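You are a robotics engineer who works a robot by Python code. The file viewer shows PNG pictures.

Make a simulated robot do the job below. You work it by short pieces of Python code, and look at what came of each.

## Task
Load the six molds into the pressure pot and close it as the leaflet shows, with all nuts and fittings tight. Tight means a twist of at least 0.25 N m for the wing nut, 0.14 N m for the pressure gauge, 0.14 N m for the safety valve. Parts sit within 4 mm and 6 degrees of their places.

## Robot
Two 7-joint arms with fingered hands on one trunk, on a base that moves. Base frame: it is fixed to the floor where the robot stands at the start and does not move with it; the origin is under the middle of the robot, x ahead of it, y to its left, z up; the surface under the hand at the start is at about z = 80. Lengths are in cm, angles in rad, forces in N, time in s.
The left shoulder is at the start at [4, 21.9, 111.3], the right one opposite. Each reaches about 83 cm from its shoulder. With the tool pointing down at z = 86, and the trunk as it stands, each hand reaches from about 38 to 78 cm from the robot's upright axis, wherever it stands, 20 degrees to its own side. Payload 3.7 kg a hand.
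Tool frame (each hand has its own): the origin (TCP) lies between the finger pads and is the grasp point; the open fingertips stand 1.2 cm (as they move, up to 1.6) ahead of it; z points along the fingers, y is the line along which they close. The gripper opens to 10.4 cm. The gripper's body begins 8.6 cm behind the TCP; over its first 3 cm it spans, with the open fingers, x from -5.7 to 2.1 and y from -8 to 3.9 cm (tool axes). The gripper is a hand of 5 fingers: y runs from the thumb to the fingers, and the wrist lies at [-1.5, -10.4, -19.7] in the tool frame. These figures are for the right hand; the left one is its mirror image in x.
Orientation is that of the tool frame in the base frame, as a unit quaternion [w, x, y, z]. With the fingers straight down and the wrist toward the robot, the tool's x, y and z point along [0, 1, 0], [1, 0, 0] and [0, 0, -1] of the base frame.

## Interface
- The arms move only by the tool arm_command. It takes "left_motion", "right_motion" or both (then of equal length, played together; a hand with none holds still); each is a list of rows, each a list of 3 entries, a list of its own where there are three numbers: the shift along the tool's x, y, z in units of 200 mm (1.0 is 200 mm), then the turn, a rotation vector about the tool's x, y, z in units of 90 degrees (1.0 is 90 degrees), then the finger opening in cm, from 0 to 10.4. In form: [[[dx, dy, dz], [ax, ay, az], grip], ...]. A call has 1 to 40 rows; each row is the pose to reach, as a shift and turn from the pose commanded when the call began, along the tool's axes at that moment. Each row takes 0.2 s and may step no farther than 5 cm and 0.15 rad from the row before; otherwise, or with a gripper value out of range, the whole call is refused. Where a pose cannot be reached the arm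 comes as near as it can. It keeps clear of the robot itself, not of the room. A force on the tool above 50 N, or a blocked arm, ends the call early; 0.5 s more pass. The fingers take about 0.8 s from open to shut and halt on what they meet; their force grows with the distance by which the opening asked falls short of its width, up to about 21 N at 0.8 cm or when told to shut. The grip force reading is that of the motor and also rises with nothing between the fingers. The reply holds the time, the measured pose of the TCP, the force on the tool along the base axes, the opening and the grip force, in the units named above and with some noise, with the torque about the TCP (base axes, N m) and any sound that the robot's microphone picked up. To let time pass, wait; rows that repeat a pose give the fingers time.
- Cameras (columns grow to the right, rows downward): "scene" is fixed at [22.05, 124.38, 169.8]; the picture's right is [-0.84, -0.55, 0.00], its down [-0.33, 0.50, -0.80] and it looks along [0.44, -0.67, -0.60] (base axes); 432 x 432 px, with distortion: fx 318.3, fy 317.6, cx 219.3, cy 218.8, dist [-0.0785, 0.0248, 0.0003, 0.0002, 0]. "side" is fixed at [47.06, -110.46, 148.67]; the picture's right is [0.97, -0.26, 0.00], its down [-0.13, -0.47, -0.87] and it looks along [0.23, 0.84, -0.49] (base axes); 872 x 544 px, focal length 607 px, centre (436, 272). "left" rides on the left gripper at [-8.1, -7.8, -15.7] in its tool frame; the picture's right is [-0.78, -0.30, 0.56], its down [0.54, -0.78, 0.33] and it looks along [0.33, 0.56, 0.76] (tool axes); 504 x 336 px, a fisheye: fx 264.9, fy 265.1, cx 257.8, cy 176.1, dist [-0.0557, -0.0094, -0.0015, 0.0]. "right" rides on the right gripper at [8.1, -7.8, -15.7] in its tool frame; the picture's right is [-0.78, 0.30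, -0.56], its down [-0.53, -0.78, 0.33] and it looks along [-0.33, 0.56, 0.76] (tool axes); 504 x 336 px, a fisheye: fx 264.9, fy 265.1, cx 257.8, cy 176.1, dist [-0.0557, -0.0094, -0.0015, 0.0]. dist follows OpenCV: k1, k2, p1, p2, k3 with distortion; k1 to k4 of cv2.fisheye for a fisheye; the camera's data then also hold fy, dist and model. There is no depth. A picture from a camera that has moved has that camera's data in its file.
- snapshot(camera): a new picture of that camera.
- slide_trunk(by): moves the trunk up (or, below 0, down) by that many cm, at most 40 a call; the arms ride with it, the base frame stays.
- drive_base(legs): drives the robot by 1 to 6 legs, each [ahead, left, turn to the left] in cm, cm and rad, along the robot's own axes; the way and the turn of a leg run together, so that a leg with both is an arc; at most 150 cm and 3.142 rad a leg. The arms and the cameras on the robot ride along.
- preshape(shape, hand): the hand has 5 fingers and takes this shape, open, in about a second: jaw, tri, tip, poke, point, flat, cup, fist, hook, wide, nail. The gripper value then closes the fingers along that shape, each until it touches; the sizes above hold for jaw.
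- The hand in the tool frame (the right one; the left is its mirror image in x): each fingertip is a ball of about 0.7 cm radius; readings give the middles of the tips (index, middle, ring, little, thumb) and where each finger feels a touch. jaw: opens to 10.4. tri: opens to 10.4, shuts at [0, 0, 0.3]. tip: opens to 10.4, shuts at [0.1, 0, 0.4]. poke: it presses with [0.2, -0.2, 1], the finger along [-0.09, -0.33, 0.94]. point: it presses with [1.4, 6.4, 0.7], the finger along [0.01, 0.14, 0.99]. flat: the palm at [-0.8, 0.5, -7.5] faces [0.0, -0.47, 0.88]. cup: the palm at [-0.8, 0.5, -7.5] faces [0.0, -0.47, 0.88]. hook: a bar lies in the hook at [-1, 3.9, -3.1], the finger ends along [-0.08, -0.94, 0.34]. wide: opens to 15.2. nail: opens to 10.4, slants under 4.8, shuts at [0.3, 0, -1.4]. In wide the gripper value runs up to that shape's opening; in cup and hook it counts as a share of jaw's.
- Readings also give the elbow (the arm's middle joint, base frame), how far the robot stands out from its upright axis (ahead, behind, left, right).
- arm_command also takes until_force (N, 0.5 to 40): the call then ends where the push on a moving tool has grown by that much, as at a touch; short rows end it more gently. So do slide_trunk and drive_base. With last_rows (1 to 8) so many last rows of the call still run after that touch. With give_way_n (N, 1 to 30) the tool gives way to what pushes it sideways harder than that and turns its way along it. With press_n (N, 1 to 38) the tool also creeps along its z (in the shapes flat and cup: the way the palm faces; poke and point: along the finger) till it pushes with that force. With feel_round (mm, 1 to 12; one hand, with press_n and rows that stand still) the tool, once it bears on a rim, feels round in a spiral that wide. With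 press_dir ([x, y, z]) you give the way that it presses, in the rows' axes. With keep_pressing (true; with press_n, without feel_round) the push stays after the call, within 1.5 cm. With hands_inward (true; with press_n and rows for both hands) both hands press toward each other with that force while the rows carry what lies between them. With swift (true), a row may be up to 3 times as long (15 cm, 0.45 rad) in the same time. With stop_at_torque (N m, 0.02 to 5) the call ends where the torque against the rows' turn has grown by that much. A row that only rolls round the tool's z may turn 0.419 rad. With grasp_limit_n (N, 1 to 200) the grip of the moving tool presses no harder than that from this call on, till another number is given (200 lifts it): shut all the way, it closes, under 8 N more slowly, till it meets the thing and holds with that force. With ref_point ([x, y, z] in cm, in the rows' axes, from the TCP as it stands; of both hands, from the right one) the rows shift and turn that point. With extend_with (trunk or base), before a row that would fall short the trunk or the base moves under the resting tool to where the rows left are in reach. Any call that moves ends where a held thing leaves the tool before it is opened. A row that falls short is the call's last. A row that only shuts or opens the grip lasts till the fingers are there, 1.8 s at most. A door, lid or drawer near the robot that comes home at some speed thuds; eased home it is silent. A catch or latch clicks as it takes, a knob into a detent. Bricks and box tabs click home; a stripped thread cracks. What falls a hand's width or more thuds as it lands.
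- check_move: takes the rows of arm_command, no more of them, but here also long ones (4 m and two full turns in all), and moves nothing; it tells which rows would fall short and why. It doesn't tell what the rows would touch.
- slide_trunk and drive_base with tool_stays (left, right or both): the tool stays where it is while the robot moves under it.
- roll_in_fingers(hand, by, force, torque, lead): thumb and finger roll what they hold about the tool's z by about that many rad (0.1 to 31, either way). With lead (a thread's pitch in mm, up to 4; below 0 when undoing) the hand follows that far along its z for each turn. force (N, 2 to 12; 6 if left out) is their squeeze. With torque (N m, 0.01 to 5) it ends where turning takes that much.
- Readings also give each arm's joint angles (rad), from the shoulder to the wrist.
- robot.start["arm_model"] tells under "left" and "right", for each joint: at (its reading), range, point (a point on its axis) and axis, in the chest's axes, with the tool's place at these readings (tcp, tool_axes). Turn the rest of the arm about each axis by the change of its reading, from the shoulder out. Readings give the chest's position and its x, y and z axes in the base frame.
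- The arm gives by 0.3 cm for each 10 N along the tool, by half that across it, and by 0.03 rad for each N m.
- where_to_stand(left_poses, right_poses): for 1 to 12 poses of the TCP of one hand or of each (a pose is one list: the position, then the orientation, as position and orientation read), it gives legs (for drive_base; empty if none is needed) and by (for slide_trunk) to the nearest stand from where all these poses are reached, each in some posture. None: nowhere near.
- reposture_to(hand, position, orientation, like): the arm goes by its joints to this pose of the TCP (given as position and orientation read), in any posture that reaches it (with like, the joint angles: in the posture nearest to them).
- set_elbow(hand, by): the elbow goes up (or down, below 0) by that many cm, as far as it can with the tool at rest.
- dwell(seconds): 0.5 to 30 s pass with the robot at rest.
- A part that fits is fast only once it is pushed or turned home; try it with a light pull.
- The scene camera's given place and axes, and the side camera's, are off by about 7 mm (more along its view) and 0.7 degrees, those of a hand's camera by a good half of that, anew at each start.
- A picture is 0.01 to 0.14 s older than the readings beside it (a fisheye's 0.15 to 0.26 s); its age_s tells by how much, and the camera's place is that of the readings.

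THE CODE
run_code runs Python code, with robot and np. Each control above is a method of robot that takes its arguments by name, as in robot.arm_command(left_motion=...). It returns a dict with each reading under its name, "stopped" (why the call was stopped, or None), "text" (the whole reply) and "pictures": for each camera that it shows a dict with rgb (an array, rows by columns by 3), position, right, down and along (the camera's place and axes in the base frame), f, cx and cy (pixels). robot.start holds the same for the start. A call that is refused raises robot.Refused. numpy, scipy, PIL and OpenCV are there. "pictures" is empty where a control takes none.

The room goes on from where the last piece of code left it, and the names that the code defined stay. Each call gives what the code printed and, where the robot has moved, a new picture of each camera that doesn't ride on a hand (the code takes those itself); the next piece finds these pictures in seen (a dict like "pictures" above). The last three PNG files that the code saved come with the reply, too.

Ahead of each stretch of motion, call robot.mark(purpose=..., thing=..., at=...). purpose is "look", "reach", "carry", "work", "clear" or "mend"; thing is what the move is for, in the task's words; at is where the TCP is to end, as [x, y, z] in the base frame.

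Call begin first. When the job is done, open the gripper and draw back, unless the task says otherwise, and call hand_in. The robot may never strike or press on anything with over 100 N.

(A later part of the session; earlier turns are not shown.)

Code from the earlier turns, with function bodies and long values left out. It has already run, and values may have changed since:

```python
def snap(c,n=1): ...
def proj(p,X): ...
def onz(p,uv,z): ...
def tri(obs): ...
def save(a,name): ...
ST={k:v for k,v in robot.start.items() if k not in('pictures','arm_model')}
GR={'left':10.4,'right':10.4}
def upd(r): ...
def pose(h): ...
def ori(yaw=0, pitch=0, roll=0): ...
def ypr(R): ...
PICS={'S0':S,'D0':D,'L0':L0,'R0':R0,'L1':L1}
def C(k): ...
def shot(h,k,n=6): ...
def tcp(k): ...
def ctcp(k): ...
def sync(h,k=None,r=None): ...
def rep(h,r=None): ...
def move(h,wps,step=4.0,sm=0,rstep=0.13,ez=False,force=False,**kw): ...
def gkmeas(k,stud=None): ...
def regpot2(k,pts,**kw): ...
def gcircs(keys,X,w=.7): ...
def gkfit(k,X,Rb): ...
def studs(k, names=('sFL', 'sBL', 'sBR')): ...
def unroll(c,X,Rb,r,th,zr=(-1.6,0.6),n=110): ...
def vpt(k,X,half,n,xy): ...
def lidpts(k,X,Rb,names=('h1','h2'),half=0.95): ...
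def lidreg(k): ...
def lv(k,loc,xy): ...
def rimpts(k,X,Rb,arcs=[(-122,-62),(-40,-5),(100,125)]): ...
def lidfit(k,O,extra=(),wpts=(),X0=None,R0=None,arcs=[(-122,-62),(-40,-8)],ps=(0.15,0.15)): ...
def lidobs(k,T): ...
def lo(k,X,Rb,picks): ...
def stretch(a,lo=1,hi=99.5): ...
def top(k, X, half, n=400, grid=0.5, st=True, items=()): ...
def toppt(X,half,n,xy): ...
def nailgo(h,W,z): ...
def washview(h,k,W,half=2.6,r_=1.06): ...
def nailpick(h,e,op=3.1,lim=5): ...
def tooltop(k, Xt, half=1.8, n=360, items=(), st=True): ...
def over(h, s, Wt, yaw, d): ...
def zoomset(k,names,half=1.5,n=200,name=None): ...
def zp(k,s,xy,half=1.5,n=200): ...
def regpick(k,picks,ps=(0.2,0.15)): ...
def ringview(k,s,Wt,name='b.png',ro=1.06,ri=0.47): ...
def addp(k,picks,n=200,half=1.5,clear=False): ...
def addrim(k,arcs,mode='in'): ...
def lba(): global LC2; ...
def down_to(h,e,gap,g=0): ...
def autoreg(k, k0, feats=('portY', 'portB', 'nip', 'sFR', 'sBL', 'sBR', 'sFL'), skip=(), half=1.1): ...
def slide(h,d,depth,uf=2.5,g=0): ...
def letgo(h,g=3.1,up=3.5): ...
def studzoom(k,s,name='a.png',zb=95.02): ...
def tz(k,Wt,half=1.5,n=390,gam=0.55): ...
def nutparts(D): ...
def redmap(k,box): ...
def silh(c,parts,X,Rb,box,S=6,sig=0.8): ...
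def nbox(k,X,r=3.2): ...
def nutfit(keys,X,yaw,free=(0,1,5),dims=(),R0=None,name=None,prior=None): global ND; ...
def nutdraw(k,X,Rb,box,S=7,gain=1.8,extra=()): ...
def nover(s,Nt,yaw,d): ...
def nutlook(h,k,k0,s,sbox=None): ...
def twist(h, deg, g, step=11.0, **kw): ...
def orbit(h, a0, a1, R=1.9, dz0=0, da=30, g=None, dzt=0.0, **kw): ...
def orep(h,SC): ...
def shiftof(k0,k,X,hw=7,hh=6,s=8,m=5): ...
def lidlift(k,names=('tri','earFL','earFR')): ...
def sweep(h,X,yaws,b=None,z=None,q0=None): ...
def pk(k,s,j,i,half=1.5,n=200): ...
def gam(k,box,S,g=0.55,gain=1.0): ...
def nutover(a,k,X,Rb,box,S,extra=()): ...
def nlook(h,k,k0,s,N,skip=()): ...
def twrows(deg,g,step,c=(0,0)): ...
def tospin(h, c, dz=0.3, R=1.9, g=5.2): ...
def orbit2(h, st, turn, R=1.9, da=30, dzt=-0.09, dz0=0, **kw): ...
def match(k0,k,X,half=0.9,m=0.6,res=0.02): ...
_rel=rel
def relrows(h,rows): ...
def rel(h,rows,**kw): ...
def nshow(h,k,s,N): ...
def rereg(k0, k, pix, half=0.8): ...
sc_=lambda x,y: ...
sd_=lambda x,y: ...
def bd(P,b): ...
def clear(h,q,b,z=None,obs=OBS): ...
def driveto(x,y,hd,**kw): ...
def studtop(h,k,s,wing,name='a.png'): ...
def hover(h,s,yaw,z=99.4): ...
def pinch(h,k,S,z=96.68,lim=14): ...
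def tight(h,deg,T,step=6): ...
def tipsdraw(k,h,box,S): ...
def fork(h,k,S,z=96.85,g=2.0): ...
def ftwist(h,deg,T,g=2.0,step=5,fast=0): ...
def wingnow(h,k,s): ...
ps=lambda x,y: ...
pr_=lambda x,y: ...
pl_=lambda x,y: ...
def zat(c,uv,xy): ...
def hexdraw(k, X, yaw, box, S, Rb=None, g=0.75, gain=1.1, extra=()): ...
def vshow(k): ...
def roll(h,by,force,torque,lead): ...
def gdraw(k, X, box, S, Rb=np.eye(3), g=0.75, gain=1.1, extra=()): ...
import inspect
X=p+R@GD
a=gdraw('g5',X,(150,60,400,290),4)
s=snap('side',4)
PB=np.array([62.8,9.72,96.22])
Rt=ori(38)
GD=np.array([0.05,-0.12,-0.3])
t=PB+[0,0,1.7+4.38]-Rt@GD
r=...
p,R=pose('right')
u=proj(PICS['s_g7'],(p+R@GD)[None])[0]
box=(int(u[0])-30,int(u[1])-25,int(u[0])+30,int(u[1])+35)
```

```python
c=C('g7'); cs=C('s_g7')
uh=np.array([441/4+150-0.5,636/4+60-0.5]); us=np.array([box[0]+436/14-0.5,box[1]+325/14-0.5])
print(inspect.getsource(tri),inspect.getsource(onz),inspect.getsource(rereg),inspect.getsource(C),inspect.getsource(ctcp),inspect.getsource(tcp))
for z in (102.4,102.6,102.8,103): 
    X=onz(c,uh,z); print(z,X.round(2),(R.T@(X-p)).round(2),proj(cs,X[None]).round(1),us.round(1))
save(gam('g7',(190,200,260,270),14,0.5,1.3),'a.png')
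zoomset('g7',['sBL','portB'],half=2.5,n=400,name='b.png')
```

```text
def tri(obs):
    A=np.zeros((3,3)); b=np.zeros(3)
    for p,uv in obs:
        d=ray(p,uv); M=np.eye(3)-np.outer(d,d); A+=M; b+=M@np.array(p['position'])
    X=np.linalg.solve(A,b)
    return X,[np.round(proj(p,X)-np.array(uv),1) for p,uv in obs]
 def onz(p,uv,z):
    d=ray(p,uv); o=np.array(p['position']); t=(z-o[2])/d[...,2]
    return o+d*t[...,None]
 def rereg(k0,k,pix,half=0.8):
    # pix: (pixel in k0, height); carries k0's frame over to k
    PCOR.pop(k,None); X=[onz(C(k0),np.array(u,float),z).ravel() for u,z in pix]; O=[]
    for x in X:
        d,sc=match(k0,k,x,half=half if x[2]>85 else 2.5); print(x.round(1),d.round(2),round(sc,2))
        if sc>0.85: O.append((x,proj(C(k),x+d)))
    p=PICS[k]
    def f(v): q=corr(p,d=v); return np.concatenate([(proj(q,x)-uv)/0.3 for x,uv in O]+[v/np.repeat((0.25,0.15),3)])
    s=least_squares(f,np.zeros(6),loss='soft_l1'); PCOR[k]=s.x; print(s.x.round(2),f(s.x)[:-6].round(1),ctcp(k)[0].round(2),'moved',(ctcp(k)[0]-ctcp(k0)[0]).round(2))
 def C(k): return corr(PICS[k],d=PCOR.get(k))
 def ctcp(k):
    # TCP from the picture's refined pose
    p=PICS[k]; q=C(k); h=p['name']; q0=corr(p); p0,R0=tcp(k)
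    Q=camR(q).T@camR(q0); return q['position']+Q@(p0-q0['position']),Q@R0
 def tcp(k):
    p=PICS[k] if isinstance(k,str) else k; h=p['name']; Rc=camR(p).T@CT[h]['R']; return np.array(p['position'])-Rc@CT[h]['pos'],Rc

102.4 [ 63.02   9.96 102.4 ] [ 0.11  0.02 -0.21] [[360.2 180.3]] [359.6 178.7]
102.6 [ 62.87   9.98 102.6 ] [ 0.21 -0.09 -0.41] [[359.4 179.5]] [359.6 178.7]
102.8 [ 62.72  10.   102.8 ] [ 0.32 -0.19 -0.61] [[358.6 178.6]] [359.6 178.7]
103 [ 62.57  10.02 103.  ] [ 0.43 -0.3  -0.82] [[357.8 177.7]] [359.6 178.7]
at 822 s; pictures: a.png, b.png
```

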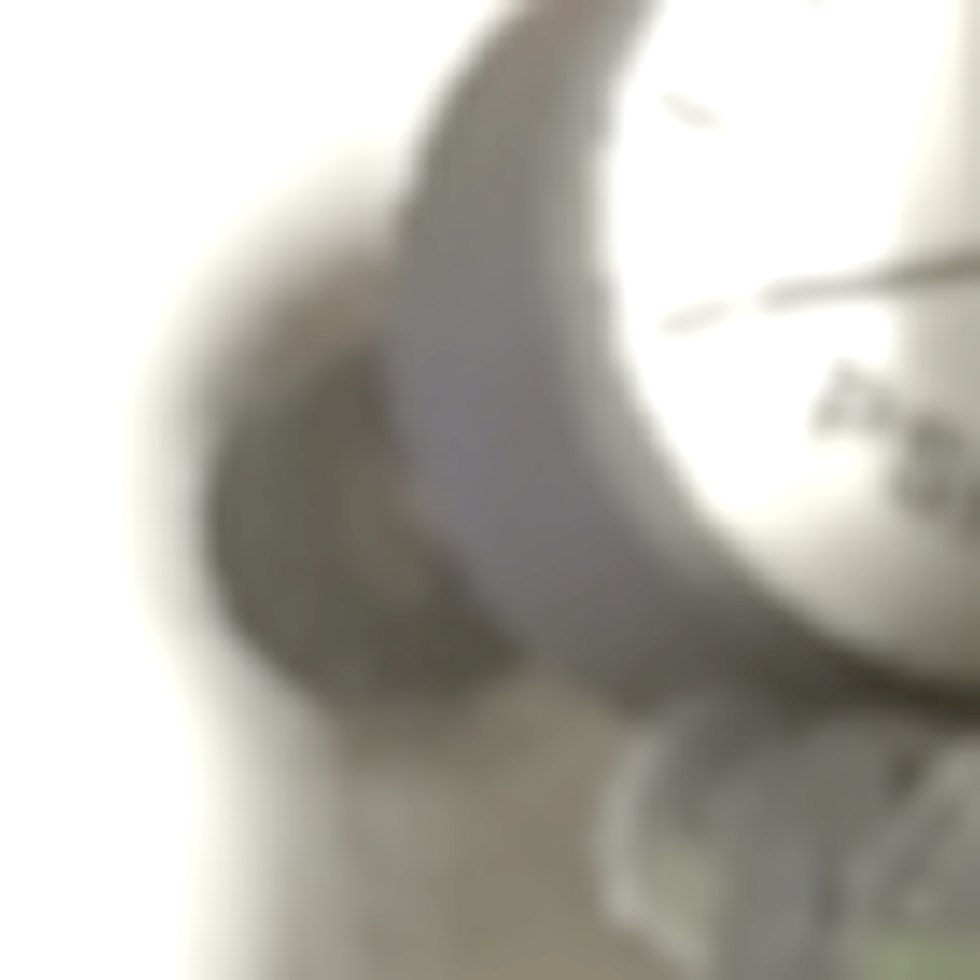

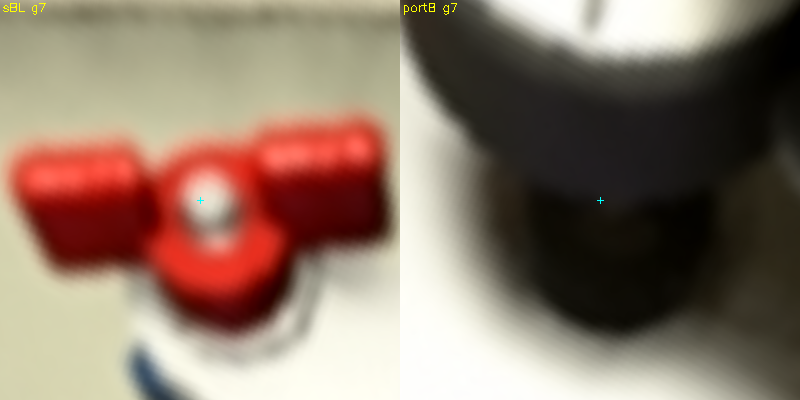

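```python
GD=np.array([0.2,-0.12,-0.5])
d=np.array([0.0,-0.22,0])
r=rel('right',[(d*0.6+[0,0,-0.6],0,3.4),(d+[0,0,-1.2],0,3.4)]+[(d+[0,0,-z],0,3.4) for z in (1.5,1.75,2.0,2.2,2.4,2.6,2.8,3.0)],until_force=2.5)
print(r['stopped'], r['text'][-300:])
def gshow(k):
    shot('right',k); p,R=pose('right'); X=p+R@GD
    save(gdraw(k,X,(150,60,400,290),4,extra=[(PB,(0,255,0))]),'g.png')
    PICS['s_'+k]=snap('side',8); PICS['s_'+k]['st']=dict(ST)
    save(gdraw('s_'+k,X,(329,166,389,226),14,extra=[(PB,(0,255,0))]),'sg.png'); print('dial',X.round(2))
gshow('g8')
```

```text
right p [63.12, 9.46, 99.66] ypr [38.0, 0.0, 0.0] F [3.0, -0.8, -1.0] T [0.0, -0.01, -0.05] w 3.6 gf 9.4 q [1.92, 0.62, -1.76, 1.71, -1.58, 0.96, -2.65]
     stopped in row 9 (right hand): the force on the tool changed by as much as was asked; the commanded pose now lies on the row's line, as far along as the tool go {'right_touch': [[0.04, 2.22, 0.44], None, None, None, [-0.02, -2.39, 0.25]]}
stopped in row 9 (right hand): the force on the tool changed by as much as was asked; the commanded pose now lies on the row's line, as far along as the tool got .6, 58.3, 45.6]
chest position: [10.3, 15.93, 110.81]
chest axes: [[1.0, -0.0015, -0.0023], [0.0015, 1.0, -0.0007], [0.0023, 0.0006, 1.0]]
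stopped in row 9 (right hand): the force on the tool changed by as much as was asked; the commanded pose now lies on the row's line, as far along as the tool got
dial [ 62.91   9.55 100.16]
at 824 s; pictures: scene, side, g.png, sg.png
```

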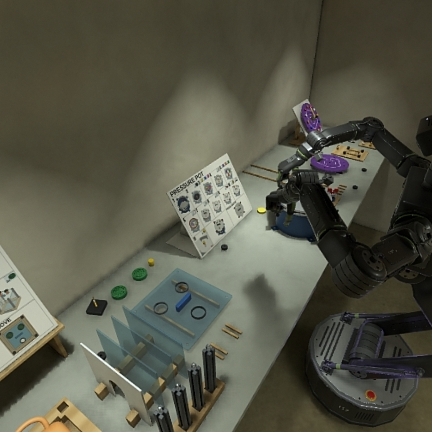

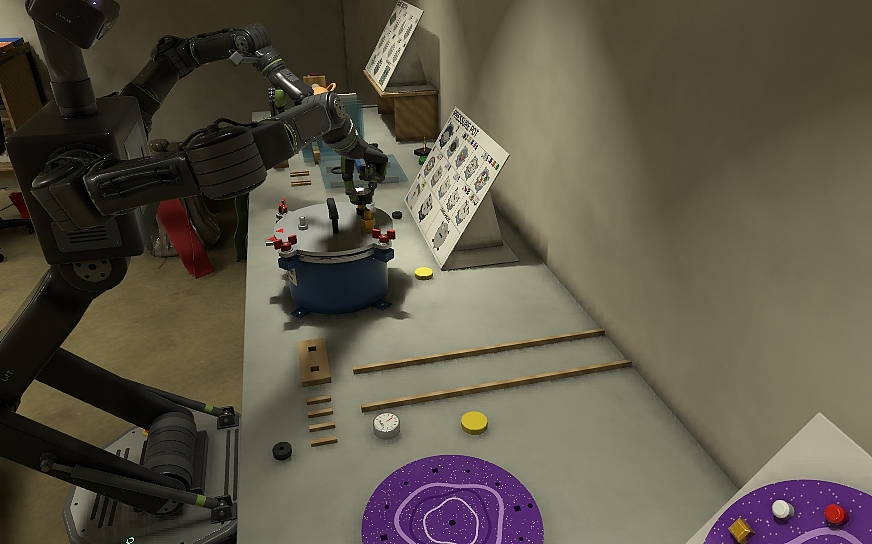

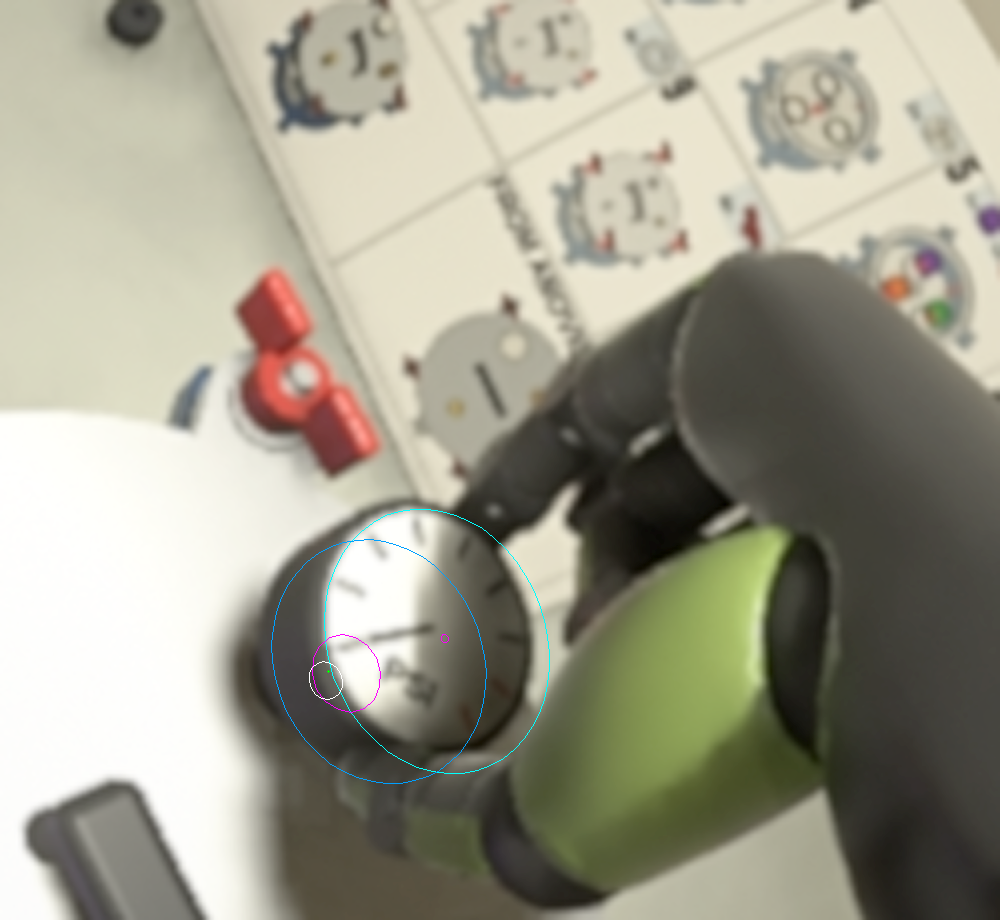

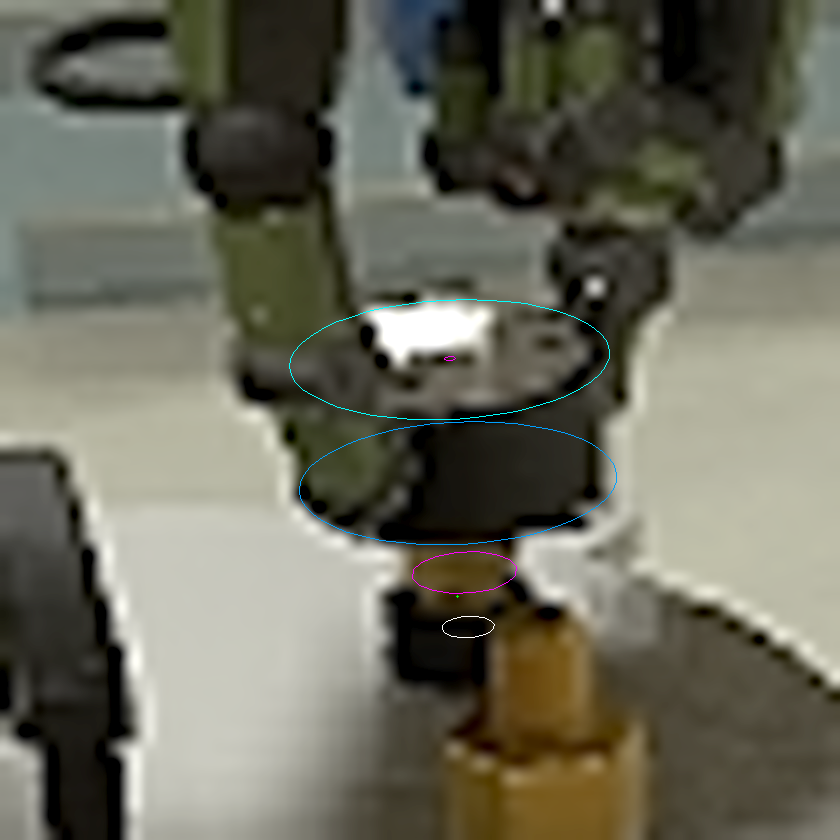

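```python
c=C('g8'); cs=C('s_g8'); p,R=tcp('g8')
save(gam('g8',(220,175,295,255),12,0.6,1.1),'a.png')
uh=np.array([428/4+150-0.5,627/4+60-0.5])
for z in (99.8,100.0,100.2,100.4): 
    X=onz(c,uh,z); print(z,X.round(2),(R.T@(X-p)).round(2),((proj(cs,X[None])-[329,166]+0.5)*14).round())
print(p,pose('right')[0]); print(r['text'])
zoomset('g8',['sBL'],half=2.5,n=400,name='b.png')
sweep('right',[62.8,9.7,99.4],[50,45,40,0,-40,-80,-100,-110,-120,-130])
```

```text
99.8 [62.96  9.84 99.8 ] [ 0.35  0.11 -0.18] [[452. 374.]]
100.0 [ 62.81   9.86 100.  ] [ 0.45 -0.   -0.38] [[441. 362.]]
100.2 [ 62.66   9.87 100.2 ] [ 0.55 -0.11 -0.58] [[430. 350.]]
100.4 [ 62.52   9.89 100.4 ] [ 0.65 -0.21 -0.78] [[420. 338.]]
[63.08639     9.50317226 99.61886861] [63.123195    9.46158613 99.66443431]
clock: 824.5
left_position: [52.28, 40.11, 105.83]
left_orientation: [0.0, 0.887, 0.462, -0.001]
left_contact_force: [-0.7, -0.6, 0.5]
left_wrist_torque: [-0.04, 0.0, 0.0]
left_grip_width: 4.06
left_gripper_force: 0.1
left_shape: tip
left_fingertips: [[0.04, 2.64, 0.37], [0.91, -0.4, -4.73], [2.44, -0.69, -5.51], [3.63, -0.87, -6.14], [0.0, -2.87, 0.21]]
left_joint angles: [2.346, 1.223, -1.939, 2.054, 1.826, -1.147, 0.23]
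left_elbow: [23.77, 66.97, 119.03]
right_position: [63.16, 9.42, 99.71]
right_orientation: [0.0, 0.439, 0.899, 0.0]
right_contact_force: [3.0, -0.8, -1.0]
right_wrist_torque: [0.0, -0.01, -0.05]
right_grip_width: 3.6
right_gripper_force: 9.4
right_shape: tip
right_fingertips: [[0.01, 2.42, 0.35], [-0.76, -0.28, -5.79], [-2.56, -0.39, -6.59], [-3.71, -0.52, -7.12], [0.05, -2.67, 0.33]]
right_touch: [[0.04, 2.22, 0.44], -, -, -, [-0.02, -2.39, 0.25]]
right_joint angles: [1.918, 0.62, -1.761, 1.712, -1.58, 0.958, -2.651]
right_elbow: [39.67, -22.96, 119.35]
right joints allow a turn about the tool's z of: [2.793, -0.175]
trunk travel left (down, up): [-34.6, 12.6]
robot x, y, heading: [9.98, 15.95, -0.004]
stands out: [58.6, 37.6, 58.3, 45.6]
chest position: [10.3, 15.93, 110.81]
chest axes: [[1.0, -0.0015, -0.0023], [0.0015, 1.0, -0.0007], [0.0023, 0.0006, 1.0]]
stopped in row 9 (right hand): the force on the tool changed by as much as was asked; the commanded pose now lies on the row's line, as far along as the tool got
right [62.8, 9.7, 99.4] base [10.0, 16.0, -0.0] None 50:0.1 45:0.0 40:0.0 0:0.0 -40:0.0 -80:0.0 -100:0.0 -110:0.0 -120:0.2 -130:1.4
at 824 s; pictures: a.png, b.png
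```

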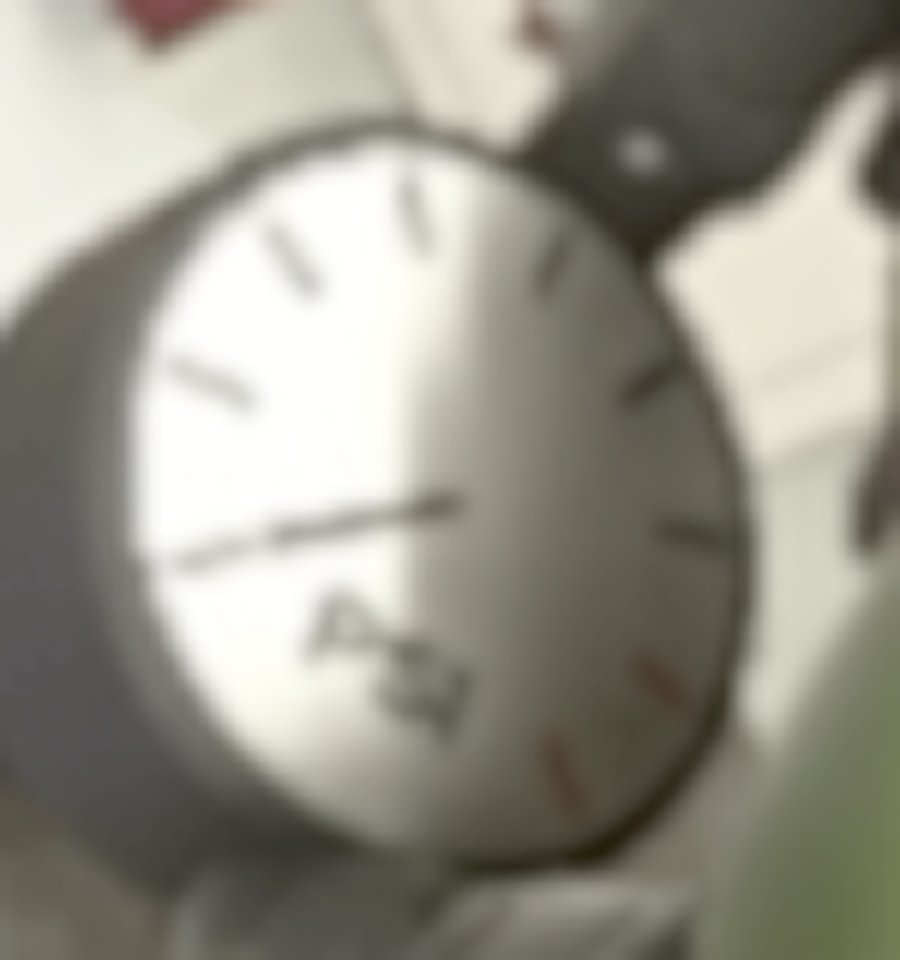

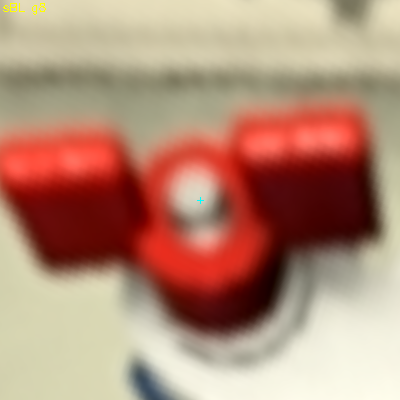

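```python
print(robot.check_move(right_motion=twrows(145,3.4,8,(0.45,0)))['text'][:300])
robot.mark(purpose='work',thing='pressure gauge',at=[62.8,9.9,99.6])
r=twist('right',145,3.4,step=14,ref_point=[0.42,-0.05,0],stop_at_torque=0.2)
print(r['stopped'])
gshow('g9')
```

```text
every row is in reach
right fingertips at the last pose, as now bent (base frame): [[61.6, 7.7, 99.2], [61.6, 10.5, 105.4], [59.9, 11.2, 106.2], [58.9, 11.6, 106.7], [63.0, 12.5, 99.4]]
right p [62.37, 9.83, 99.68] ypr [-107.2, 0.1, 0.0] F [-1.5, 0.2, -1.1] T [0.01, 0.02, 0.01] w 3.59 gf 5.9 q [1.97, -0.11, -2.09, 0.89, -1.18, 2.02, -0.47]
      {'right_touch': [[0.01, 2.19, 0.35], None, None, None, [0.03, -2.39, 0.25]]}
turned 145.2 dz 0.02
None
dial [ 62.6    9.89 100.18]
at 827 s; pictures: scene, side, g.png, sg.png
```

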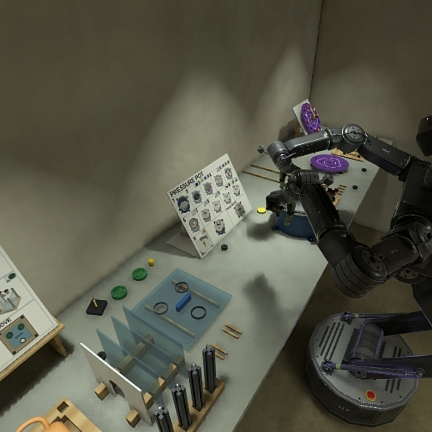

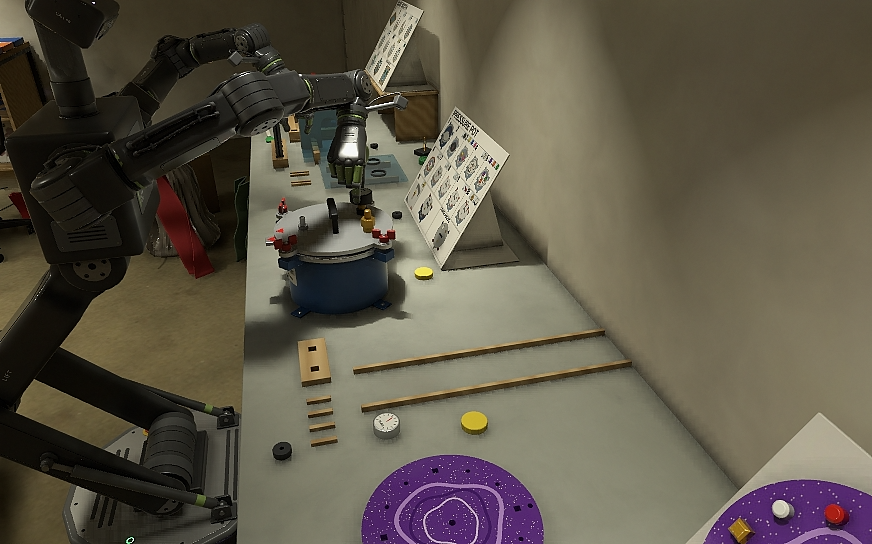

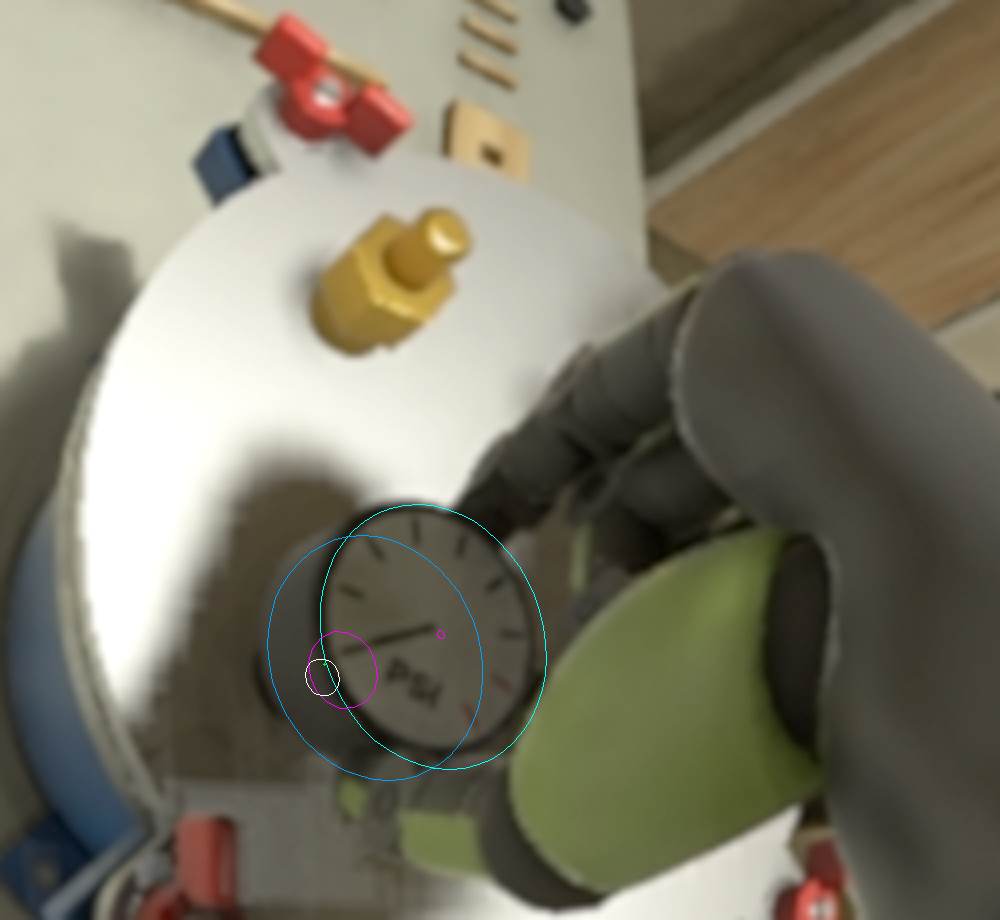

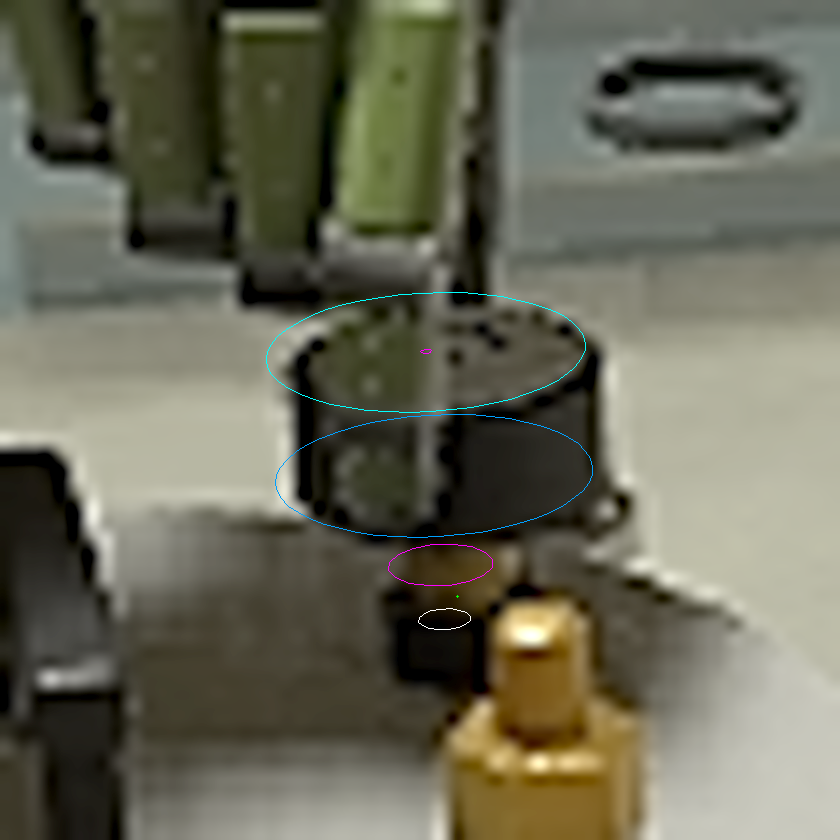

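```python
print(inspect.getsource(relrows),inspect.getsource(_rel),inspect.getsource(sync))
AX=np.array([62.8,9.8,99.25])
def back(y1,tgt=None,gopen=5.7,gshut=3.4,lim=4):
    p,R=pose('right'); y0=ypr(R)[0]
    s=np.zeros(3) if tgt is None else R.T@(np.array(tgt)-p)
    deg=y0-y1  # negative = anticlockwise
    n=int(np.ceil(abs(deg)/22)); s=(s/20).tolist()
    rows=[[[0,0,0],[0,0,0],gopen],[s,[0,0,0],gopen]] if tgt is not None else [[[0,0,0],[0,0,0],gopen]]
    rows+=[[s,[0,0,deg*(i+1)/n/90],gopen] for i in range(n)]
    if gshut is not None: rows+=[[s,[0,0,deg/90],gshut]]
    t=robot.check_move(right_motion=rows)['text']
    if 'every row is in reach' not in t: raise RuntimeError(t[:500])
    r=upd(robot.arm_command(right_motion=rows,grasp_limit_n=lim)); GR['right']=rows[-1][2]; sync('right',r=r); rep('right',r); return r
robot.mark(purpose='work',thing='pressure gauge',at=AX.tolist())
r=back(40,AX,lim=5)
GD=np.array([0,0,-0.7]); gshow('g10')
```

```text
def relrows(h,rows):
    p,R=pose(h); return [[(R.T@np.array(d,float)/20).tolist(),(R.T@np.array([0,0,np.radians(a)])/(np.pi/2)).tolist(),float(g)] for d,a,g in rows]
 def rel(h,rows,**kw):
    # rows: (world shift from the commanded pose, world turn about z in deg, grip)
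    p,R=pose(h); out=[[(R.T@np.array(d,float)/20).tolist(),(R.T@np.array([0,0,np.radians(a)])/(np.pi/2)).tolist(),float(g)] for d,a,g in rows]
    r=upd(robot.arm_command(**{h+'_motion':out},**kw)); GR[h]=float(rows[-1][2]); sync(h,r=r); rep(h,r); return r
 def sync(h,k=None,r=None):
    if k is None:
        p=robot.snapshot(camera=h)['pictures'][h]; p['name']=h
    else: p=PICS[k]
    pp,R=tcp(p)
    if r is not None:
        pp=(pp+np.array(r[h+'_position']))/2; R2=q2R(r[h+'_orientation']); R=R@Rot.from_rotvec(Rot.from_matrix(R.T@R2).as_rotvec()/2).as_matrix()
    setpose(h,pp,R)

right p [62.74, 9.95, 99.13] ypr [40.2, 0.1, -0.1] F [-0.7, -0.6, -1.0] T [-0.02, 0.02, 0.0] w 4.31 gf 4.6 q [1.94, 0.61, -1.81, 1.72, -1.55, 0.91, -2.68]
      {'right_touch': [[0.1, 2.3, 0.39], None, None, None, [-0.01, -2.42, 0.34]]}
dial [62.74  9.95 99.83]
at 831 s; pictures: scene, side, g.png, sg.png
```

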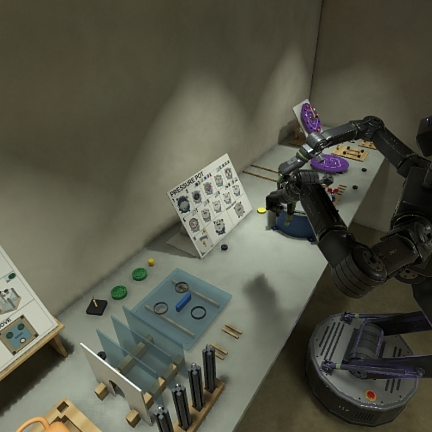

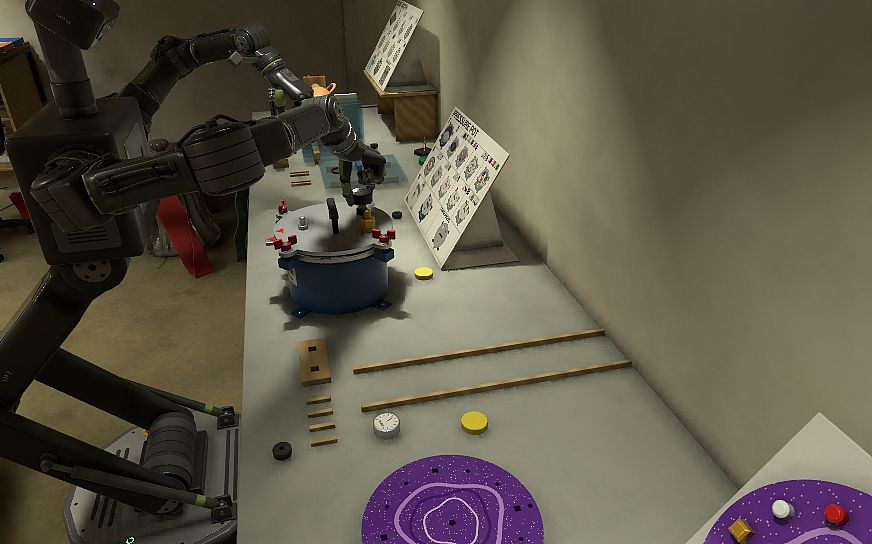

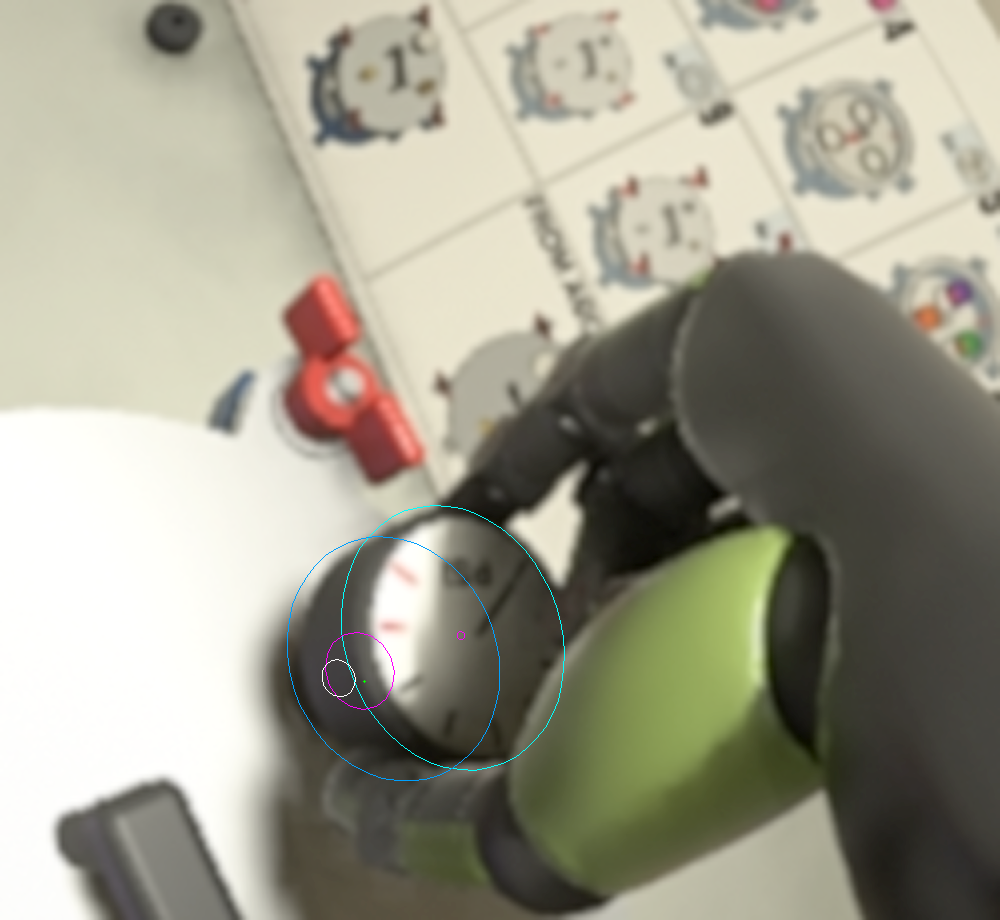

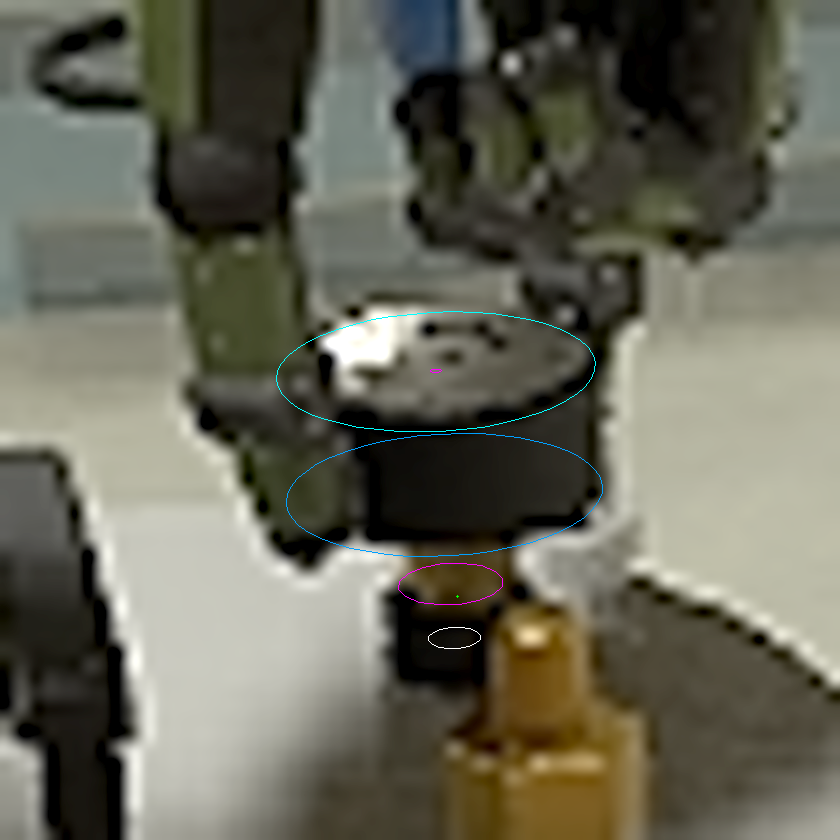

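```python
def stroke(deg=148,tq=0.1,step=18,c=(-0.08,0,0)):
    t=robot.check_move(right_motion=twrows(deg,3.4,8,c[:2]))['text']
    if 'every row is in reach' not in t: raise RuntimeError(t[:400])
    return twist('right',deg,3.4,step=step,stop_at_torque=tq)
r=stroke(); print(r['stopped'])
if not r['stopped']:
    back(40,lim=5); r=stroke(); print(r['stopped'])
gshow('g11')
```

```text
right p [62.81, 9.83, 99.14] ypr [-108.1, 0.3, -0.0] F [0.9, -2.4, 0.8] T [0.01, 0.02, 0.01] w 4.23 gf 4.9 q [1.97, -0.14, -2.12, 0.84, -1.16, 2.02, -0.48]
      {'right_touch': [[-0.03, 2.45, 0.43], None, None, None, [0.12, -2.38, 0.31]]}
turned 148.3 dz 0.01
None
right p [62.71, 9.99, 99.18] ypr [40.2, 0.0, -0.2] F [0.0, -0.5, 0.4] T [-0.01, -0.02, 0.01] w 4.49 gf 5.3 q [1.95, 0.61, -1.81, 1.72, -1.54, 0.91, -2.69]
      {'right_touch': [[-0.07, 2.23, 0.37], None, None, None, [-0.04, -2.47, 0.36]]}
right p [62.71, 9.84, 99.23] ypr [-108.2, 0.3, 0.2] F [2.2, -2.7, 0.2] T [0.01, 0.0, -0.02] w 4.36 gf 5.2 q [1.96, -0.13, -2.1, 0.85, -1.18, 2.02, -0.47]
      {'right_touch': [[-0.01, 2.43, 0.47], None, None, None, [0.27, -2.37, 0.29]]}
turned 148.4 dz 0.05
None
dial [62.7   9.85 99.93]
at 840 s; pictures: scene, side, g.png, sg.png
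```

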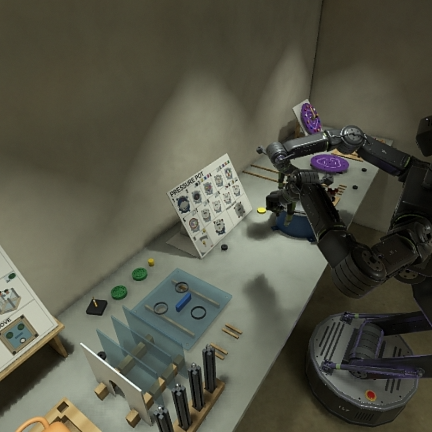

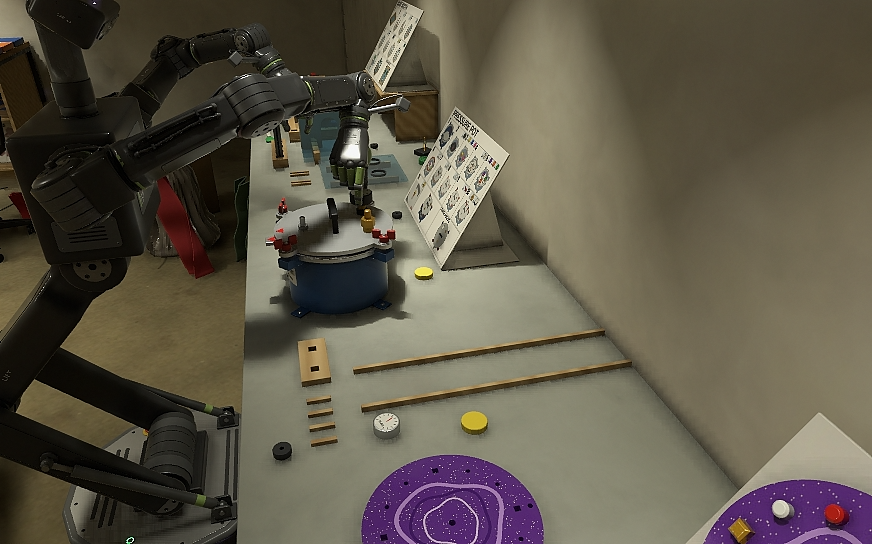

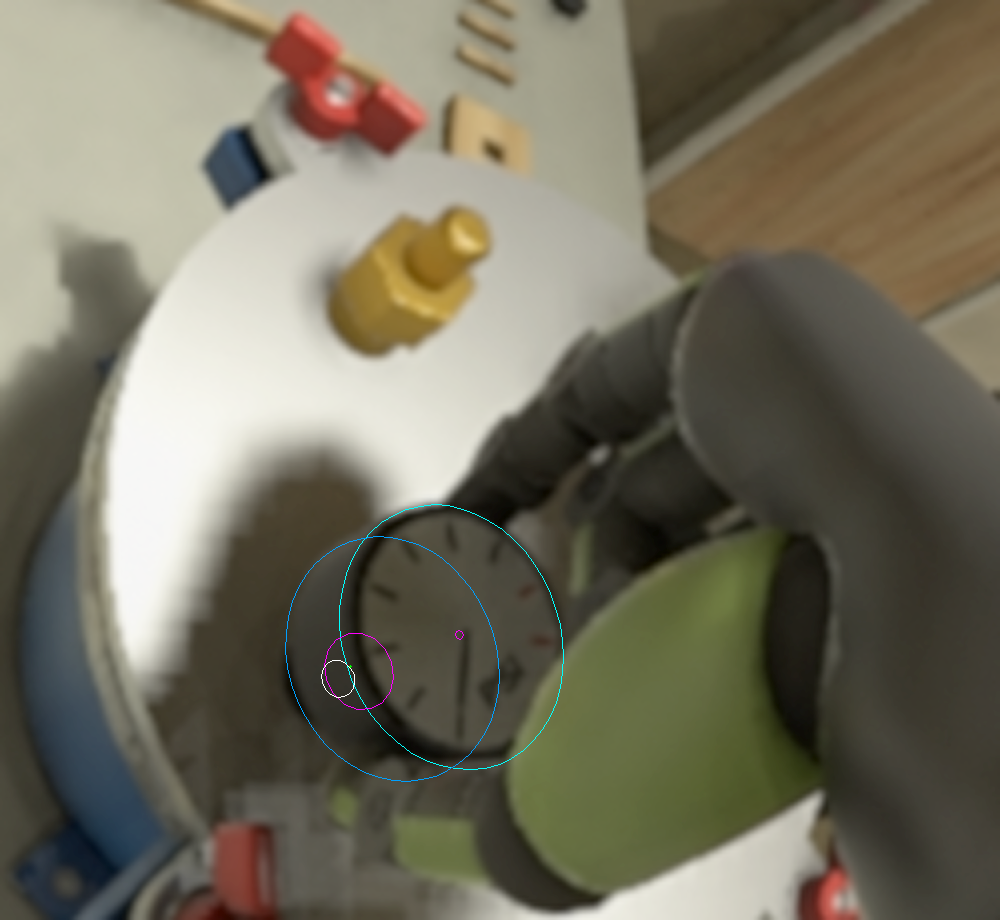

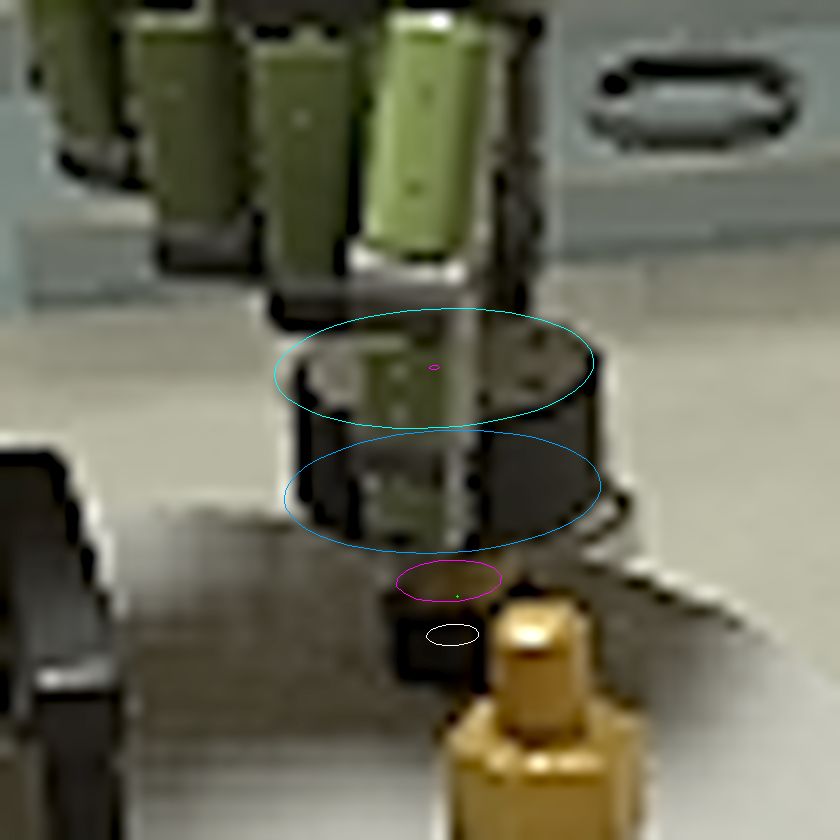

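```python
for i in range(3):
    back(40,lim=5); r=stroke(); print(r['stopped'])
    if r['stopped'] or r['right_wrist_torque'][2]>0.07: break
gshow('g12')
```

```text
right p [62.58, 9.97, 99.21] ypr [40.2, 0.0, -0.0] F [0.4, 0.8, 0.7] T [0.01, 0.01, 0.0] w 4.3 gf 5.2 q [1.93, 0.61, -1.79, 1.72, -1.55, 0.92, -2.68]
      {'right_touch': [[0.05, 2.41, 0.49], None, None, None, [-0.1, -2.37, 0.3]]}
right p [62.8, 9.84, 99.26] ypr [-108.1, 0.2, -0.1] F [2.4, -1.6, 0.4] T [0.03, 0.01, 0.01] w 4.24 gf 4.7 q [1.96, -0.13, -2.08, 0.85, -1.2, 2.03, -0.48]
      {'right_touch': [[0.01, 2.42, 0.42], None, None, None, [0.02, -2.23, 0.24]]}
turned 148.2 dz 0.05
None
right p [62.71, 9.89, 99.03] ypr [40.4, 0.2, -0.1] F [-0.5, -1.0, 0.2] T [-0.02, 0.01, 0.02] w 4.39 gf 4.6 q [1.94, 0.62, -1.81, 1.72, -1.55, 0.91, -2.69]
      {'right_touch': [[-0.01, 2.4, 0.39], None, None, None, [0.08, -2.39, 0.26]]}
right p [62.76, 9.93, 99.1] ypr [-107.5, 0.2, 0.1] F [1.2, -1.3, 0.1] T [-0.06, 0.0, 0.02] w 4.38 gf 5.2 q [1.96, -0.13, -2.1, 0.86, -1.18, 2.01, -0.48]
      {'right_touch': [[-0.02, 2.5, 0.28], None, None, None, [0.2, -2.34, 0.25]]}
turned 147.9 dz 0.07
None
right p [62.64, 9.88, 99.1] ypr [39.8, -0.1, 0.2] F [-0.3, 0.0, -0.3] T [-0.01, 0.0, 0.0] w 4.43 gf 4.8 q [1.93, 0.61, -1.8, 1.72, -1.55, 0.92, -2.68]
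      {'right_touch': [[-0.08, 2.36, 0.4], None, None, None, [-0.17, -2.36, 0.36]]}
right p [62.77, 9.89, 99.17] ypr [-108.3, 0.0, 0.1] F [1.8, -1.4, 0.3] T [-0.03, -0.01, 0.02] w 4.46 gf 5.3 q [1.96, -0.13, -2.1, 0.86, -1.18, 2.02, -0.47]
      {'right_touch': [[0.07, 2.53, 0.42], None, None, None, [-0.02, -2.39, 0.27]]}
turned 148.1 dz 0.07
None
dial [62.77  9.89 99.87]
at 858 s; pictures: scene, side, g.png, sg.png
```

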